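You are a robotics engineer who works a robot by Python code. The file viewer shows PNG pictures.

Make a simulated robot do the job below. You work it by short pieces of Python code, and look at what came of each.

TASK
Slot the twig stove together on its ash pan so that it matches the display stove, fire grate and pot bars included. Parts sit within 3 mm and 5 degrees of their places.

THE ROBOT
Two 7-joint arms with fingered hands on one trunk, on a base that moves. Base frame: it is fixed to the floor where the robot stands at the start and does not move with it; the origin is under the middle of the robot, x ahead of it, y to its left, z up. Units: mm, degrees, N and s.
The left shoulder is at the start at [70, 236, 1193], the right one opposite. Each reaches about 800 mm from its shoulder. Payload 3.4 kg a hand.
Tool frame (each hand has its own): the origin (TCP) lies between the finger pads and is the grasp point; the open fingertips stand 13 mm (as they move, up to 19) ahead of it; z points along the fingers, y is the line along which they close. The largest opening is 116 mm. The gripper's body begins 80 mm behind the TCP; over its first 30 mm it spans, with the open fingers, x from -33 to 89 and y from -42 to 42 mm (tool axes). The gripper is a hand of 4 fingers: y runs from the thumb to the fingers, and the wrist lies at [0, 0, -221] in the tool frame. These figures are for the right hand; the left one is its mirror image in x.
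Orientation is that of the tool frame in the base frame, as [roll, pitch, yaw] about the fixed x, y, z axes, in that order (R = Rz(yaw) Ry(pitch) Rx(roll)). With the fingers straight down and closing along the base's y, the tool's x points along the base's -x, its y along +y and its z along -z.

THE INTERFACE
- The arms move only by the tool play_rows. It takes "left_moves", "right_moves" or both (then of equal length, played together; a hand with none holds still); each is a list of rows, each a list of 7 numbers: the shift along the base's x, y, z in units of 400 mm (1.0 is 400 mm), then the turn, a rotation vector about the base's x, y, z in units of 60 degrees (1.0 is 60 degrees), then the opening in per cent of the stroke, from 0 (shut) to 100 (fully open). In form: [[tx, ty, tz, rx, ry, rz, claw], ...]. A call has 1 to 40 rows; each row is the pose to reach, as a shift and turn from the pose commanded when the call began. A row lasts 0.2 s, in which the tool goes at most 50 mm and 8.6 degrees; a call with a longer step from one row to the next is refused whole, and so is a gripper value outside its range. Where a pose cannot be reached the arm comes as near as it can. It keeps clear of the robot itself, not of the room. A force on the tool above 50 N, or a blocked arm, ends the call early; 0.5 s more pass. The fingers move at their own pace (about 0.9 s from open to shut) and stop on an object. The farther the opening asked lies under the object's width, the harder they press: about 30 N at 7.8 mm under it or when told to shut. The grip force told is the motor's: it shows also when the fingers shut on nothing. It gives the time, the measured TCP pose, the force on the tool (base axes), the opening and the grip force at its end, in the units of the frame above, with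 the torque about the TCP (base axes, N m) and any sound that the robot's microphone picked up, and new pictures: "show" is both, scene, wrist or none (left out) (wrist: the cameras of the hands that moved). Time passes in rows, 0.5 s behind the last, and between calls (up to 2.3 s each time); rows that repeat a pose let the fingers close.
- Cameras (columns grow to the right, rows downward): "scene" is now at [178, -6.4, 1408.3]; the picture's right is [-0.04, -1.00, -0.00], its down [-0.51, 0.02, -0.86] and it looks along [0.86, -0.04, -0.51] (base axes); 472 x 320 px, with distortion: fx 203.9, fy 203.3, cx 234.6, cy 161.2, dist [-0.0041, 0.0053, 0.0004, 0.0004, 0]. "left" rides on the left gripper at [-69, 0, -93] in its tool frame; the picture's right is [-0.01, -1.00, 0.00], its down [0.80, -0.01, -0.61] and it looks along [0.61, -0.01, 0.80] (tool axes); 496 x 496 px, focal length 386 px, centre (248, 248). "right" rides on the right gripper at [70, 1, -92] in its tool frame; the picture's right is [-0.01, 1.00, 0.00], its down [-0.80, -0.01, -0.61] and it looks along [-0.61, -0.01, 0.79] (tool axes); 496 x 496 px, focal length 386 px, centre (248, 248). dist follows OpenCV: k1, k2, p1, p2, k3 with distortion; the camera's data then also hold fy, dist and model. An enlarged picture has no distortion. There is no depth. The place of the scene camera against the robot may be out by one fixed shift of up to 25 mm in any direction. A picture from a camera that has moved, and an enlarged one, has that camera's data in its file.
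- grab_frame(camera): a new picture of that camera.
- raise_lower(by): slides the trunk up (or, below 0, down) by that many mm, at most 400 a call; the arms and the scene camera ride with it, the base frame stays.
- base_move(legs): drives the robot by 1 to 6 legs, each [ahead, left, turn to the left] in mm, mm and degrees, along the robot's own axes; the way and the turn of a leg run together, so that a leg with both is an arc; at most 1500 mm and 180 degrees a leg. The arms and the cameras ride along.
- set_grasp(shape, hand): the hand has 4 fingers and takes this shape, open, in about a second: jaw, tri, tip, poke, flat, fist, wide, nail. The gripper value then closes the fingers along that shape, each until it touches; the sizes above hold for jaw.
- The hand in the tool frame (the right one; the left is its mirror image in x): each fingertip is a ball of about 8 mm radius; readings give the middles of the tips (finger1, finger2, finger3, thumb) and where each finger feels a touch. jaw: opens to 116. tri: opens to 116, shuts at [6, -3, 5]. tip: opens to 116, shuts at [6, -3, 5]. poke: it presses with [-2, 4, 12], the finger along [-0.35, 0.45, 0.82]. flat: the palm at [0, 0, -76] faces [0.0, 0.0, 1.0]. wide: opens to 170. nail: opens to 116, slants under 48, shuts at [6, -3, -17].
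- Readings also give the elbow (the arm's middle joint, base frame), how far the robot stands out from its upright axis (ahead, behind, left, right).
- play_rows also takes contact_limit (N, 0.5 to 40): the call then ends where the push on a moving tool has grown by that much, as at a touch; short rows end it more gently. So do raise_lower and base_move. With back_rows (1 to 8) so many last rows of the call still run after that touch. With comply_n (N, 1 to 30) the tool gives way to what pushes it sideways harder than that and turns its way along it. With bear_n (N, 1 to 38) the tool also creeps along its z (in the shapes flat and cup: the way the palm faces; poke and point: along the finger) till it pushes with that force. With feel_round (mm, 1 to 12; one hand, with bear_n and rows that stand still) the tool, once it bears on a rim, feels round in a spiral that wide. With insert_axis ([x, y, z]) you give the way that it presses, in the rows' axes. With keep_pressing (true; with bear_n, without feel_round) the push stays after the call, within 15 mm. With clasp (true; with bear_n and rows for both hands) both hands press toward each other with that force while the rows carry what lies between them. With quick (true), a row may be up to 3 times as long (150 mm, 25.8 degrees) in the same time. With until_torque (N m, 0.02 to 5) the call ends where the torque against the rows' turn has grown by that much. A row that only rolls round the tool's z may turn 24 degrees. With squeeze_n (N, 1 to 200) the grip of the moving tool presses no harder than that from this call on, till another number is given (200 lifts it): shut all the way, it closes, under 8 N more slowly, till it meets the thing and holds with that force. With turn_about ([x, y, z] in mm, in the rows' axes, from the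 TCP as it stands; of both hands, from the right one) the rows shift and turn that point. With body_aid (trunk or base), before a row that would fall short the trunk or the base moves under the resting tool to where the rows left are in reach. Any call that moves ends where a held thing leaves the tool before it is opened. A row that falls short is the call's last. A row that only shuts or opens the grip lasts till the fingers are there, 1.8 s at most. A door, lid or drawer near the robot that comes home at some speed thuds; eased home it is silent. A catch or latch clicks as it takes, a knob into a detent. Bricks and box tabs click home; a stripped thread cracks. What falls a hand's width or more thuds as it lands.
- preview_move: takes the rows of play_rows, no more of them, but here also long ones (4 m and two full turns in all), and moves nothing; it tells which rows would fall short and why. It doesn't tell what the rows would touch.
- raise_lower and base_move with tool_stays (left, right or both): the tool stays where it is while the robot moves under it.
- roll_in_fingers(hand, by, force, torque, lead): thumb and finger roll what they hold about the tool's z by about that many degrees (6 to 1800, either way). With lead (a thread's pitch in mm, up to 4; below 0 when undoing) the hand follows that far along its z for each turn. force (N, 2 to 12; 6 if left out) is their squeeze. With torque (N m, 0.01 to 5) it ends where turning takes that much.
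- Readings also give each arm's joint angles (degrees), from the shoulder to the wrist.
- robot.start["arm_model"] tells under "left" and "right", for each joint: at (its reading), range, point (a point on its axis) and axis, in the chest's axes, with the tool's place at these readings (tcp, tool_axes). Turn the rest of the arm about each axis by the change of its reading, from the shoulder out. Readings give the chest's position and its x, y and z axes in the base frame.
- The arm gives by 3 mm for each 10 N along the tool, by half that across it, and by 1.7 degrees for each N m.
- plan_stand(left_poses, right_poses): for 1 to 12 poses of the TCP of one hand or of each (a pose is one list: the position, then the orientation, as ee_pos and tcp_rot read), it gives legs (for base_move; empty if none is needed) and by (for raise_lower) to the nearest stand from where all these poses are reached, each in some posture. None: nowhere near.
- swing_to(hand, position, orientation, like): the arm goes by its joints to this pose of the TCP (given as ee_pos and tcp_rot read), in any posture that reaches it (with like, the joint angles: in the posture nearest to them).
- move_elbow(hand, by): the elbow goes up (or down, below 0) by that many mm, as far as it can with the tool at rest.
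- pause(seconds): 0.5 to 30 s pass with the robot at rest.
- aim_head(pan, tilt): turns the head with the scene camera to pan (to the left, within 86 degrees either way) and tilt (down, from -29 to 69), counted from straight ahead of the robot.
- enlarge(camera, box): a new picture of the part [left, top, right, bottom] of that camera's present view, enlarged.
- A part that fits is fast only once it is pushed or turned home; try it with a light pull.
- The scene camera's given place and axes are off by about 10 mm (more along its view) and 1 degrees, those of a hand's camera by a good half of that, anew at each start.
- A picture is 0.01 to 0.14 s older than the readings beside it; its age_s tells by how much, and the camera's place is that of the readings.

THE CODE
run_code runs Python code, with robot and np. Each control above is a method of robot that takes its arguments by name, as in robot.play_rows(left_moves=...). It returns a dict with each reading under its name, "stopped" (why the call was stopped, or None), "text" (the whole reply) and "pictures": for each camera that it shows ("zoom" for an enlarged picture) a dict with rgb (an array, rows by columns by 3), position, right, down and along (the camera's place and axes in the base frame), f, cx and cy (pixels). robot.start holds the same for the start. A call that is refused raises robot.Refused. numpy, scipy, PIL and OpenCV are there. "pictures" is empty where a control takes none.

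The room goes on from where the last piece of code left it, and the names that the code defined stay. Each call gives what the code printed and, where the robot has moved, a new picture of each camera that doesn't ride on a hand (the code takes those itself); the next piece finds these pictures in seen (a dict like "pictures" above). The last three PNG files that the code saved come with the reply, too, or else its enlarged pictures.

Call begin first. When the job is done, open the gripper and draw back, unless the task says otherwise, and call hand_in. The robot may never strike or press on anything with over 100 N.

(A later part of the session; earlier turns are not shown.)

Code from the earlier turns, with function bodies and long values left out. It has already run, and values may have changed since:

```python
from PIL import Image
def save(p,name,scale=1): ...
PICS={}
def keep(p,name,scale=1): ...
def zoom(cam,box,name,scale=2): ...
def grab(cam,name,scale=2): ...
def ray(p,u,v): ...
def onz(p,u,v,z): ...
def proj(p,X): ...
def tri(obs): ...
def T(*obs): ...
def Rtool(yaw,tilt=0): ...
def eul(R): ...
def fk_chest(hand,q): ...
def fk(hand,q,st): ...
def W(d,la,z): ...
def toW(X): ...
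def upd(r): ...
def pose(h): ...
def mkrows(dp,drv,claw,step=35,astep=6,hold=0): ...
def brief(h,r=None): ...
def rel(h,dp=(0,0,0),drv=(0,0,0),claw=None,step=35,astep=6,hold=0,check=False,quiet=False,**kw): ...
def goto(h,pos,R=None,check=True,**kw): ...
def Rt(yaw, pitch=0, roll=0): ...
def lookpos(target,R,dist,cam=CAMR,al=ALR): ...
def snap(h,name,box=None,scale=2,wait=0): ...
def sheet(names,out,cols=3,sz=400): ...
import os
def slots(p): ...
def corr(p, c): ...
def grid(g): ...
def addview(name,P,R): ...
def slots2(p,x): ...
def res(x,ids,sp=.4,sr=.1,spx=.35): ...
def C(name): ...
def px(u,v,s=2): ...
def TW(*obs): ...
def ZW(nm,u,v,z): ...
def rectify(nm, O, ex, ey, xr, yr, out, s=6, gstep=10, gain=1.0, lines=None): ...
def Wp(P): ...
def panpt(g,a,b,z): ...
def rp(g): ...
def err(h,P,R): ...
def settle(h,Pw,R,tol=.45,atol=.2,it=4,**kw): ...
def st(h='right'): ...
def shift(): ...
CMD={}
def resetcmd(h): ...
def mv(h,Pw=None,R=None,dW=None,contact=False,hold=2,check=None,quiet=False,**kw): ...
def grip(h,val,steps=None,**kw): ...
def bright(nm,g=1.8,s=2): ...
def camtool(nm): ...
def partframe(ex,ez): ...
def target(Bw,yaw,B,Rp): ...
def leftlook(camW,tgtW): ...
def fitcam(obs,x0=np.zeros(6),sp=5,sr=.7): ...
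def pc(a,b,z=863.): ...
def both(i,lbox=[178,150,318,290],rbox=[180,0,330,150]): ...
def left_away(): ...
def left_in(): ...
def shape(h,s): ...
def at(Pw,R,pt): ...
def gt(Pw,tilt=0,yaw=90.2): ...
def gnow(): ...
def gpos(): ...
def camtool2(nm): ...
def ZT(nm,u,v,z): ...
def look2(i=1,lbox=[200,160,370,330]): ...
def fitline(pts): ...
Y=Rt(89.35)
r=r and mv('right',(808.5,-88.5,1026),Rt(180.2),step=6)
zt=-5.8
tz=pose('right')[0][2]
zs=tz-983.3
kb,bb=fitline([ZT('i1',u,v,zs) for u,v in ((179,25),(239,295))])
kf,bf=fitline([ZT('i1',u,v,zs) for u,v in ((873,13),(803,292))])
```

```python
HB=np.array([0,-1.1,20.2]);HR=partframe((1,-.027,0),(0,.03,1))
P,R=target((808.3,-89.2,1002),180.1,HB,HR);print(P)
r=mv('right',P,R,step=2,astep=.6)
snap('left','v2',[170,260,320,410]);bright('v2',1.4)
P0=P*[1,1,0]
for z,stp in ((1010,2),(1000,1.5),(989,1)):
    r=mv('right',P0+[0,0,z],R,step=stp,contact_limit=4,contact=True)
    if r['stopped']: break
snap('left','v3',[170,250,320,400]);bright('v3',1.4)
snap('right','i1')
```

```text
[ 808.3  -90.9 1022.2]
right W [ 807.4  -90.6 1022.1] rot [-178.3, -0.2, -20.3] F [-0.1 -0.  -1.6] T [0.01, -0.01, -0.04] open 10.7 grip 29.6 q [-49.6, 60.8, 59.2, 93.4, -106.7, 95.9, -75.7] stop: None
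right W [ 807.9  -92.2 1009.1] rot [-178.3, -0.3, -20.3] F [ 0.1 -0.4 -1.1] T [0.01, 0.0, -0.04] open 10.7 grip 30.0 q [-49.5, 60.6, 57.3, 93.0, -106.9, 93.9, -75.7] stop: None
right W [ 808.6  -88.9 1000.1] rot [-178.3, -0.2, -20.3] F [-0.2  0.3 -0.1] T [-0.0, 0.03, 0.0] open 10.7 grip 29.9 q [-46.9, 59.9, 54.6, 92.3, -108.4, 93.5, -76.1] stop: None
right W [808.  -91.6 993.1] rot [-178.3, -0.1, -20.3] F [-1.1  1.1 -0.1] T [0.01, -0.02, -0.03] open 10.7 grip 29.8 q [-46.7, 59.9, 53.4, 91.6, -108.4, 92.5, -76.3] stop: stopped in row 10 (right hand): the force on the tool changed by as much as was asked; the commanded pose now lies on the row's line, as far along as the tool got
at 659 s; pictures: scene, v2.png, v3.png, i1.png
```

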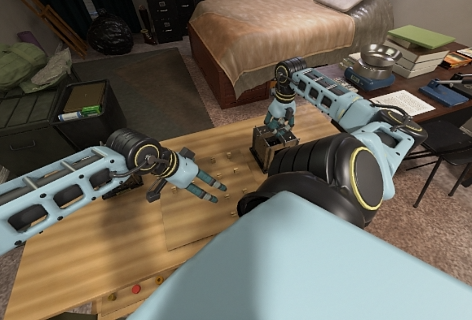

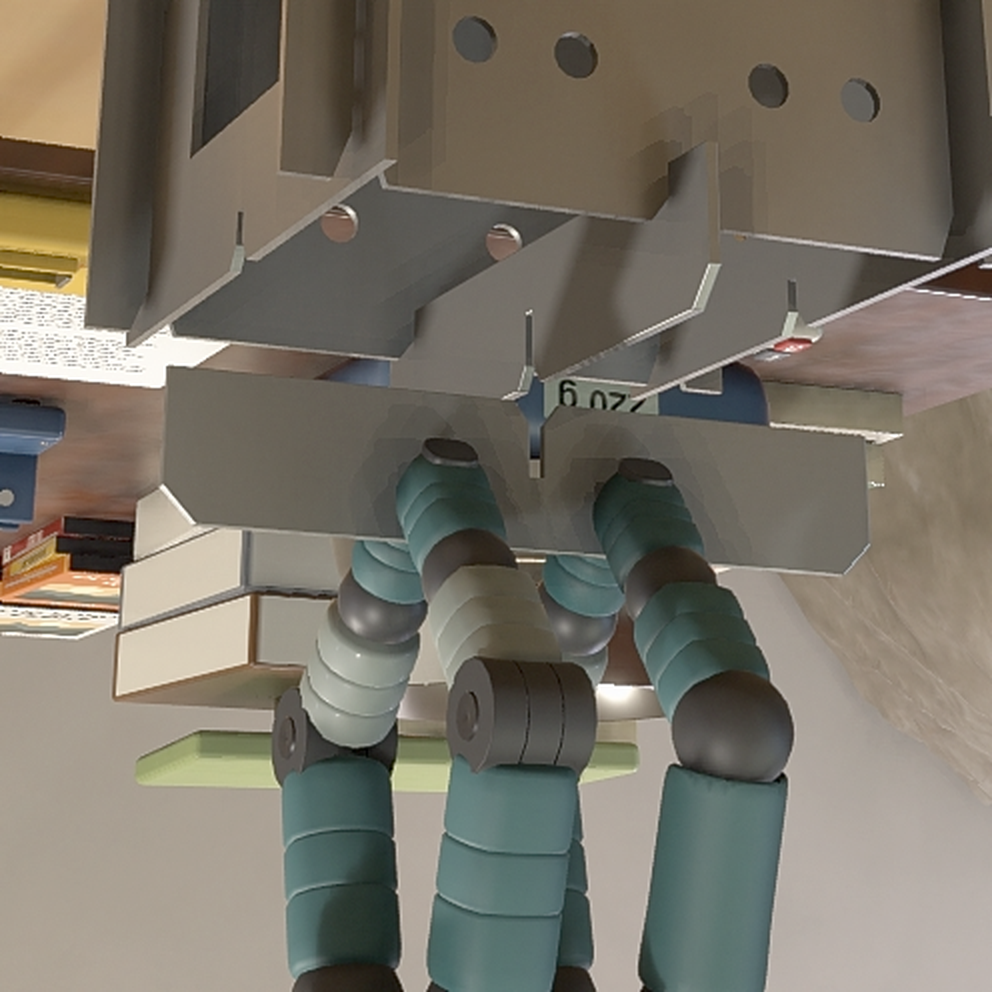

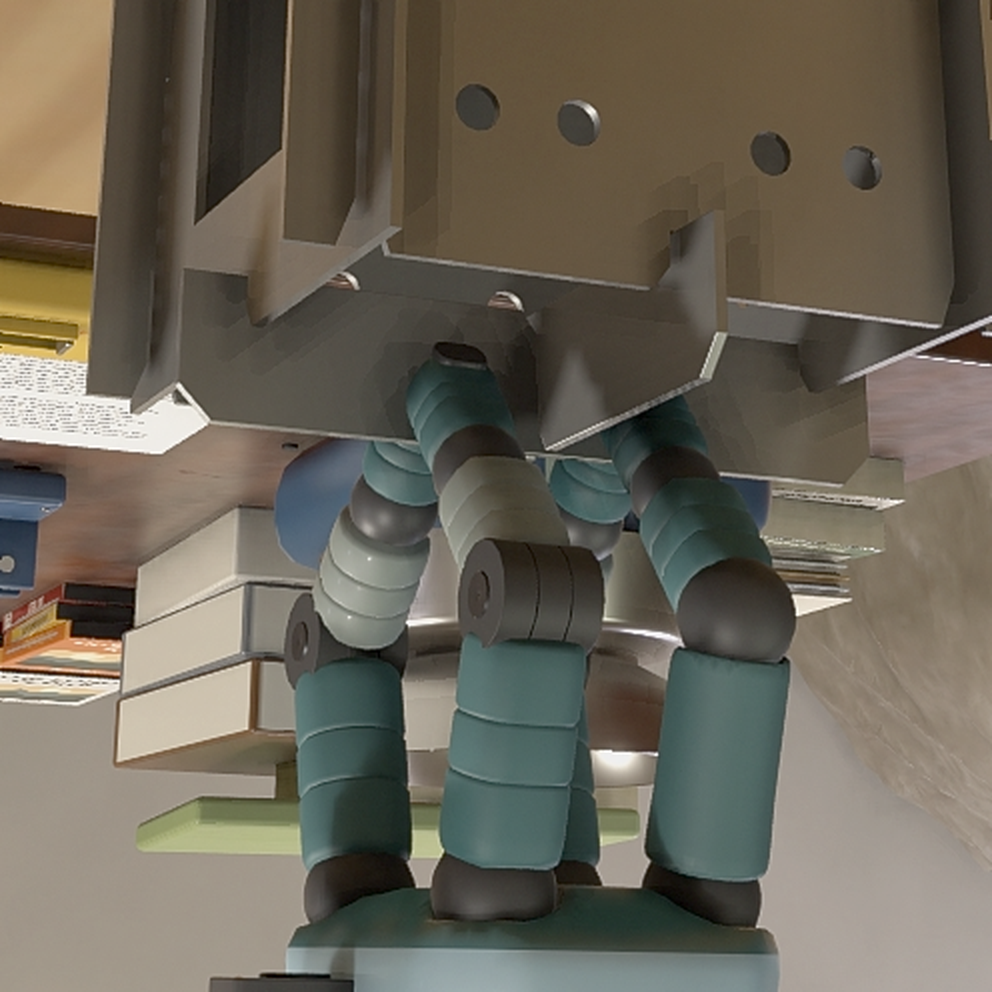

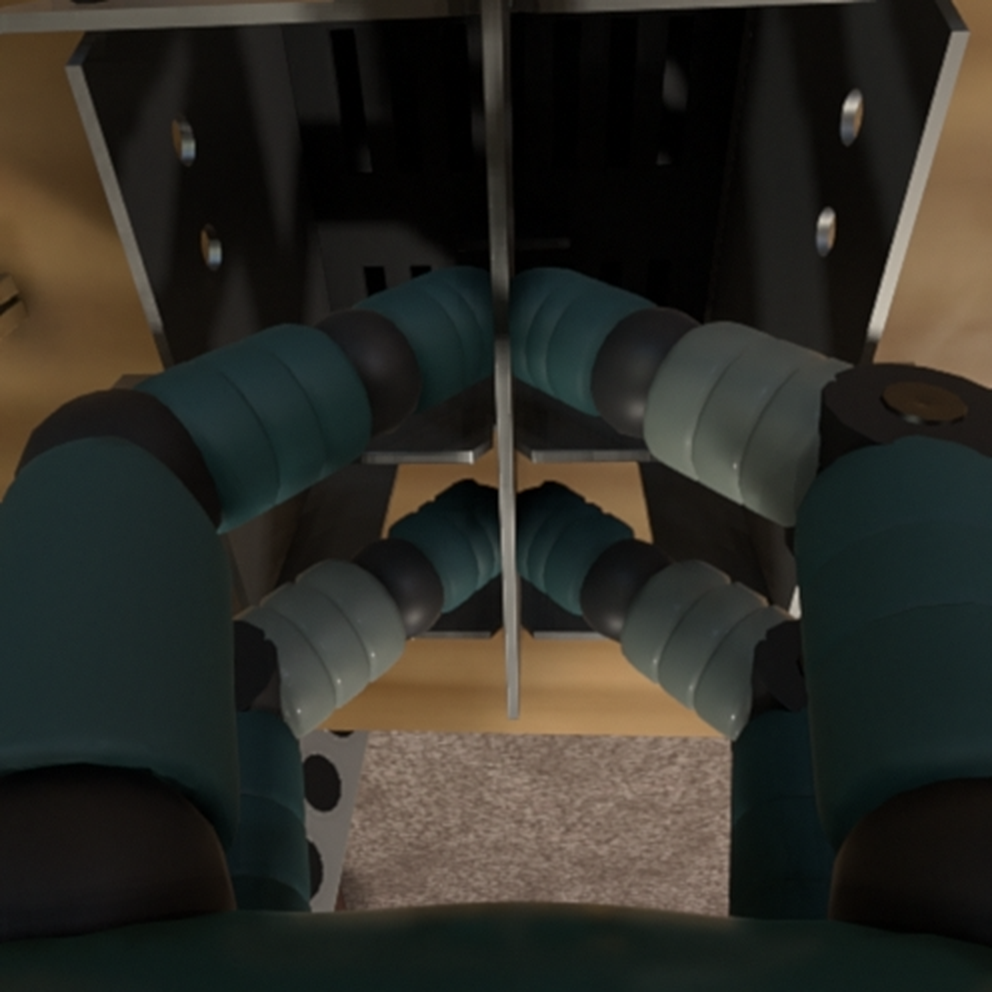

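```python
grip('right',22,[3,6,10,14,18]);resetcmd('right')
mv('right',dW=(0,0,55),step=8)
mv('right',(815,-89,1110),Rt(180,30),step=12,claw=100)
snap('right','f1',wait=1)
snap('left','v2',[150,150,350,370]);
im=(255*(PICS['v2']['rgb']/255.)**(1/1.4)).astype(np.uint8)[::-1,::-1];Image.fromarray(im).resize((992,992),Image.LANCZOS).save('v2.png')
snap('right','f2',[128,100,388,360]);bright('f2',1.6)
```

```text
right W [808.5 -91.6 992.9] rot [-178.3, -0.1, -20.3] F [-0.5 -0.3  0.3] T [0.02, -0.0, 0.01] open 25.5 grip 0.1 q [-46.7, 59.9, 53.4, 91.7, -108.4, 92.5, -76.3] stop: None
   right_fingertips: [[19.2, 20.4, 3.9], [-18.8, 19.8, 4.1], [-19.1, -20.5, 4.6], [19.2, -20.9, 5.0]]
right W [ 809.4  -92.4 1046.7] rot [-178.2, 0.0, -20.4] F [-0.8  0.1  0.3] T [-0.03, -0.02, 0.01] open 25.6 grip 0.0 q [-46.7, 61.4, 61.5, 93.5, -107.3, 101.1, -75.9] stop: None
right W [ 814.5  -88.6 1111.4] rot [179.9, -29.9, -18.8] F [ 0.2 -0.   0.3] T [0.02, 0.02, -0.02] open 115.5 grip 0.0 q [-46.3, 41.7, 75.0, 119.1, -118.6, 89.2, -77.9] stop: None
at 666 s; pictures: scene, f1.png, v2.png, f2.png
```

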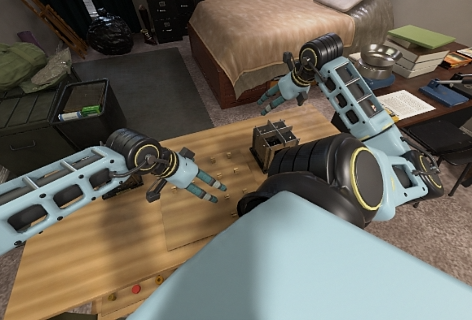

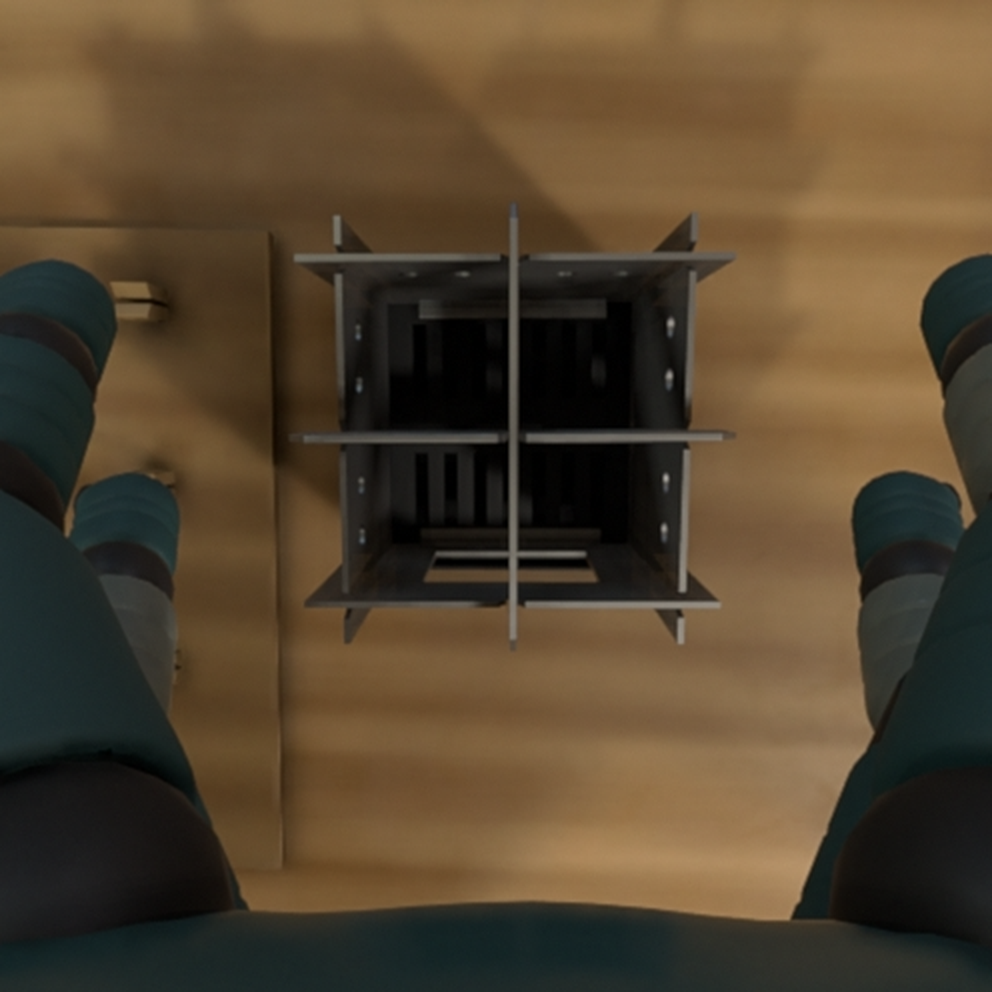

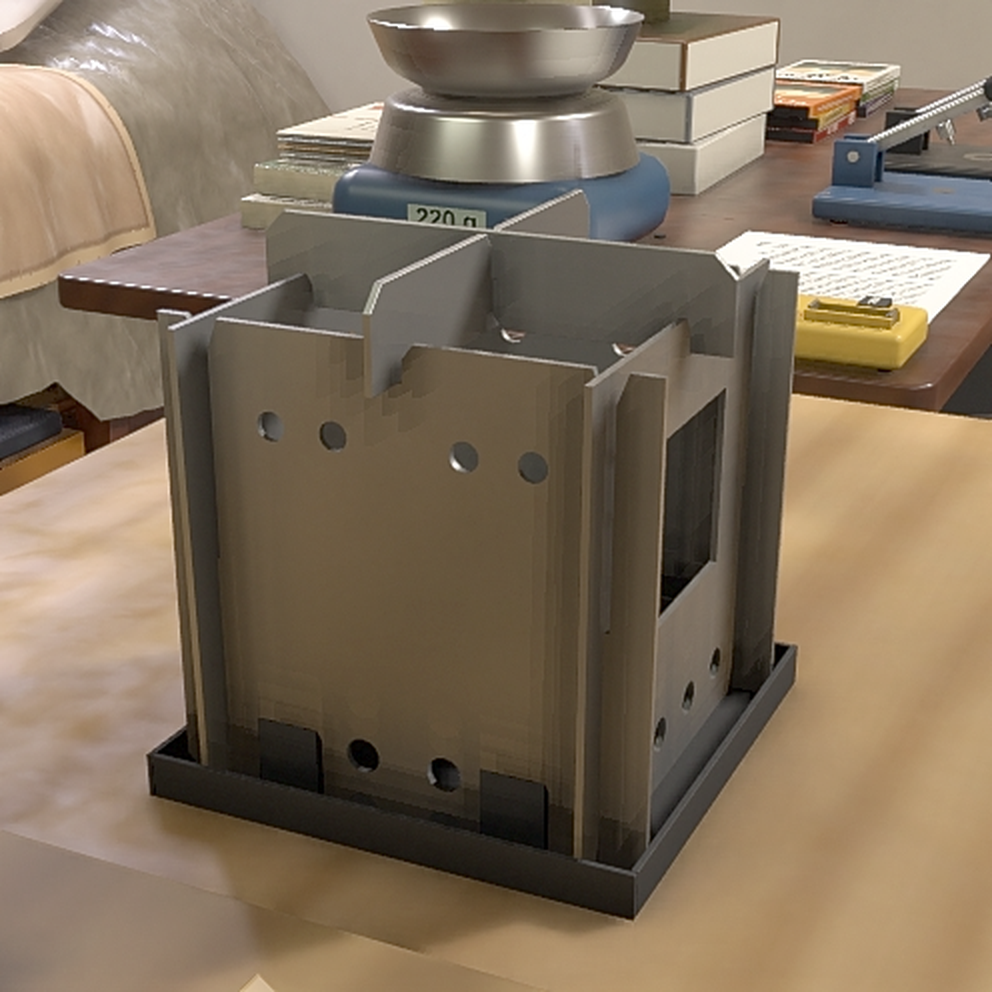

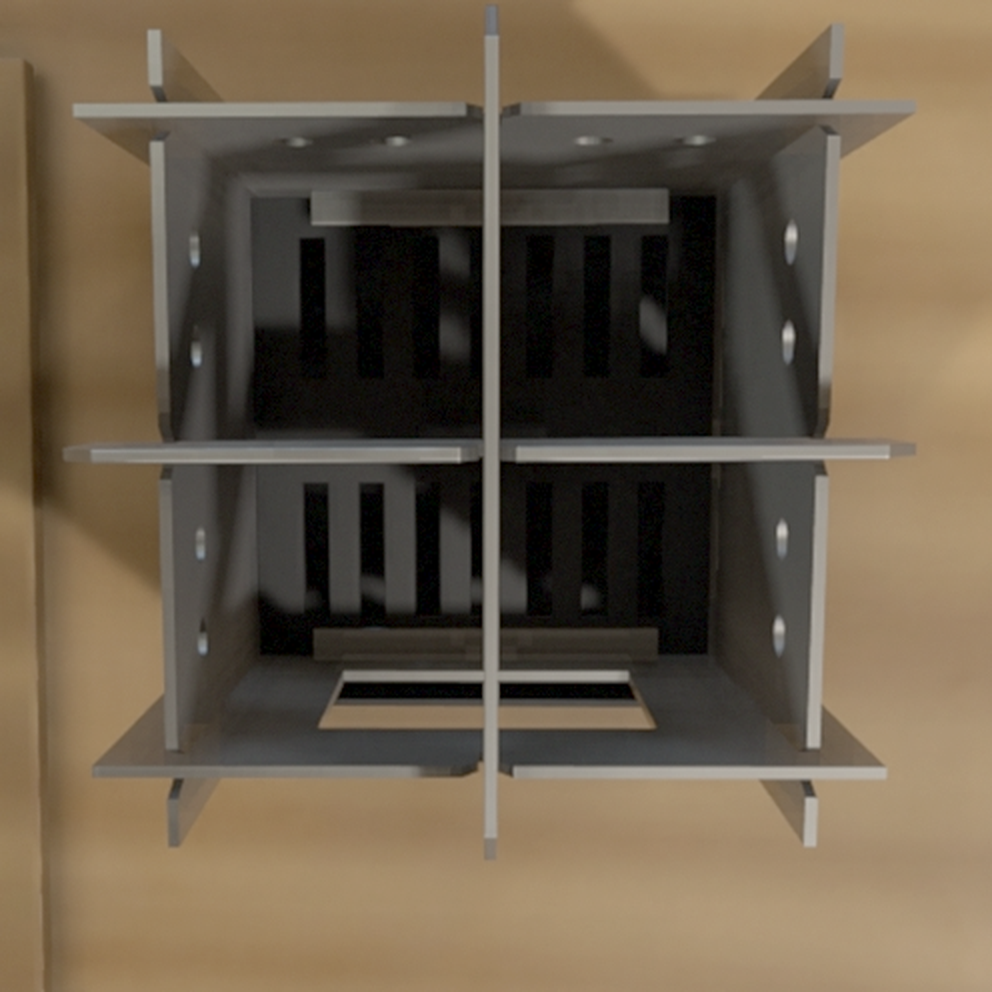

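```python
def mid(nm,a,b,z):
    A,B=ZW(nm,*a,z),ZW(nm,*b,z);d=B-A;return (A+B)/2,round(float(np.linalg.norm(d)),1),round(float(np.degrees(np.arctan2(d[1],d[0]))),1)
print('back',mid('f2',(74,110),(915,107),983.3));print('front',mid('f2',(93,773),(886,774),983.3))
print('left',mid('f2',(154,30),(173,847),983.3));print('right',mid('f2',(838,24),(811,847),983.3))
print('bar1',mid('f2',(92,456),(890,451),999.3));print('bar2',mid('f2',(491,35),(490,838),999.3))
print('grate',mid('f2',(252,198),(708,654),887.5),mid('f2',(715,197),(260,655),887.5))
left_away()
mv('right',(740,-130,1200),Rt(150,10))
r=upd(robot.aim_head(pan=-50,tilt=50))
zoom('scene',[60,100,330,240],'end')
print(r['text'])
```

```text
back (array([862.5, -90.4, 983.3]), 136.1, -89.7)
front (array([752. , -90.4, 983.3]), 135.9, -89.6)
left (array([806.6, -35.8, 983.3]), 136.1, -179.9)
right (array([ 807.6, -145.8,  983.3]), 136.3, -179.8)
bar1 (array([807.5, -90.1, 999.3]), 124.3, -89.4)
bar2 (array([808. , -90.2, 999.3]), 124.7, -179.7)
grate (array([807.2, -89.9, 887.5]), 148.9, -134.6) (array([807. , -89.5, 887.5]), 148.8, 135.4)
left W [ 542.   559.8 1200.8] rot [179.9, -29.7, -85.3] F [ 0.2 -0.9 -0.5] T [0.02, 0.01, -0.01] open 115.9 grip 0.1 q [104.6, 48.6, -90.9, 108.2, -58.0, 74.0, 47.7] stop: None
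right W [ 739.6 -129.8 1196. ] rot [-179.7, -10.2, -49.2] F [0.8 0.4 0.3] T [0.02, -0.02, 0.02] open 115.5 grip 0.0 q [-65.5, 53.5, 100.5, 111.2, -101.6, 115.8, -47.0] stop: None
clock: 673.3
left_ee_pos: [695.2, 352.7, 1200.3]
left_tcp_rot: [179.9, -29.7, -85.3]
left_wrist_force: [-0.6, -0.3, 0.4]
left_torque: [0.04, 0.03, -0.01]
left_opening: 115.9
left_grip_force: 0.0
left_shape: jaw
left_fingertips: [[-18.7, 65.9, 4.2], [18.3, 66.5, 5.0], [19.6, -66.0, 4.9], [-19.2, -66.0, 4.2]]
left_joint angles: [104.5, 48.5, -91.0, 108.1, -58.2, 73.9, 47.6]
left_elbow: [450.3, 656.1, 1350.4]
right_ee_pos: [657.3, -363.6, 1195.9]
right_tcp_rot: [-179.7, -10.2, -49.2]
right_wrist_force: [-0.9, 0.9, -0.3]
right_torque: [0.02, -0.02, -0.02]
right_opening: 115.5
right_grip_force: 0.0
right_shape: jaw
right_fingertips: [[19.9, 65.9, 4.9], [-18.6, 65.8, 4.7], [-19.2, -65.7, 5.6], [19.8, -67.2, 5.0]]
right_joint angles: [-65.5, 53.5, 100.5, 111.2, -101.6, 115.8, -47.0]
right_elbow: [375.3, -295.1, 1249.2]
trunk travel left (down, up): [-810.0, 130.0]
robot x, y, heading: [304.4, 184.7, 15.5]
stands out: [499.0, 263.0, 484.0, 685.0]
chest position: [307.4, 175.3, 1301.7]
chest axes: [[0.9637, 0.2671, -0.0014], [-0.2671, 0.9637, 0.0011], [0.0016, -0.0007, 1.0]]
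head pan, tilt: [-49.9, 50.0]
stops so far: 1
at 673 s; pictures: scene, end.png
```

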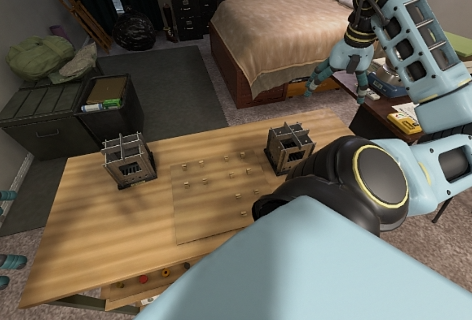

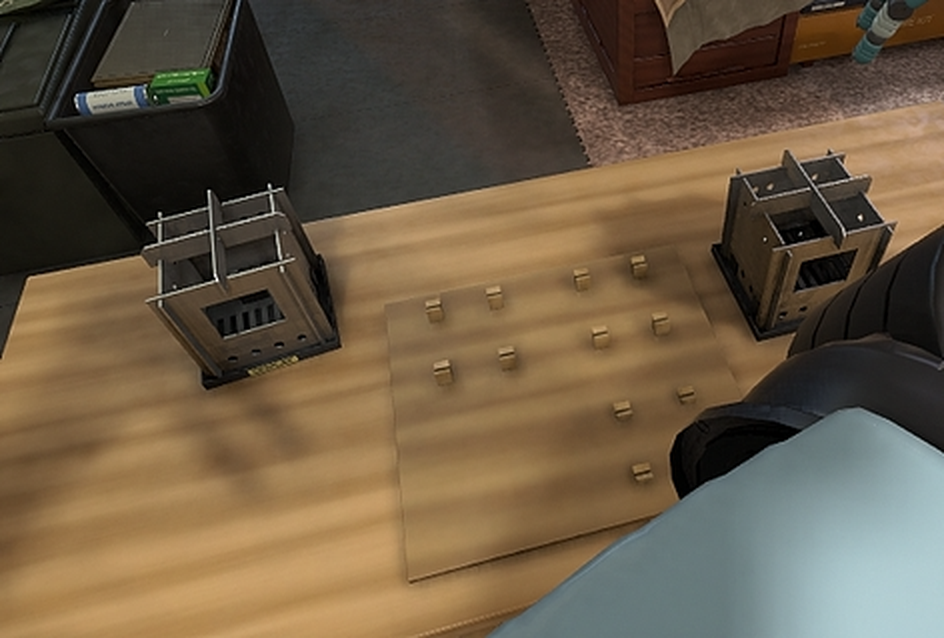

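Request:
hand_in()

```text
Handed in.
```

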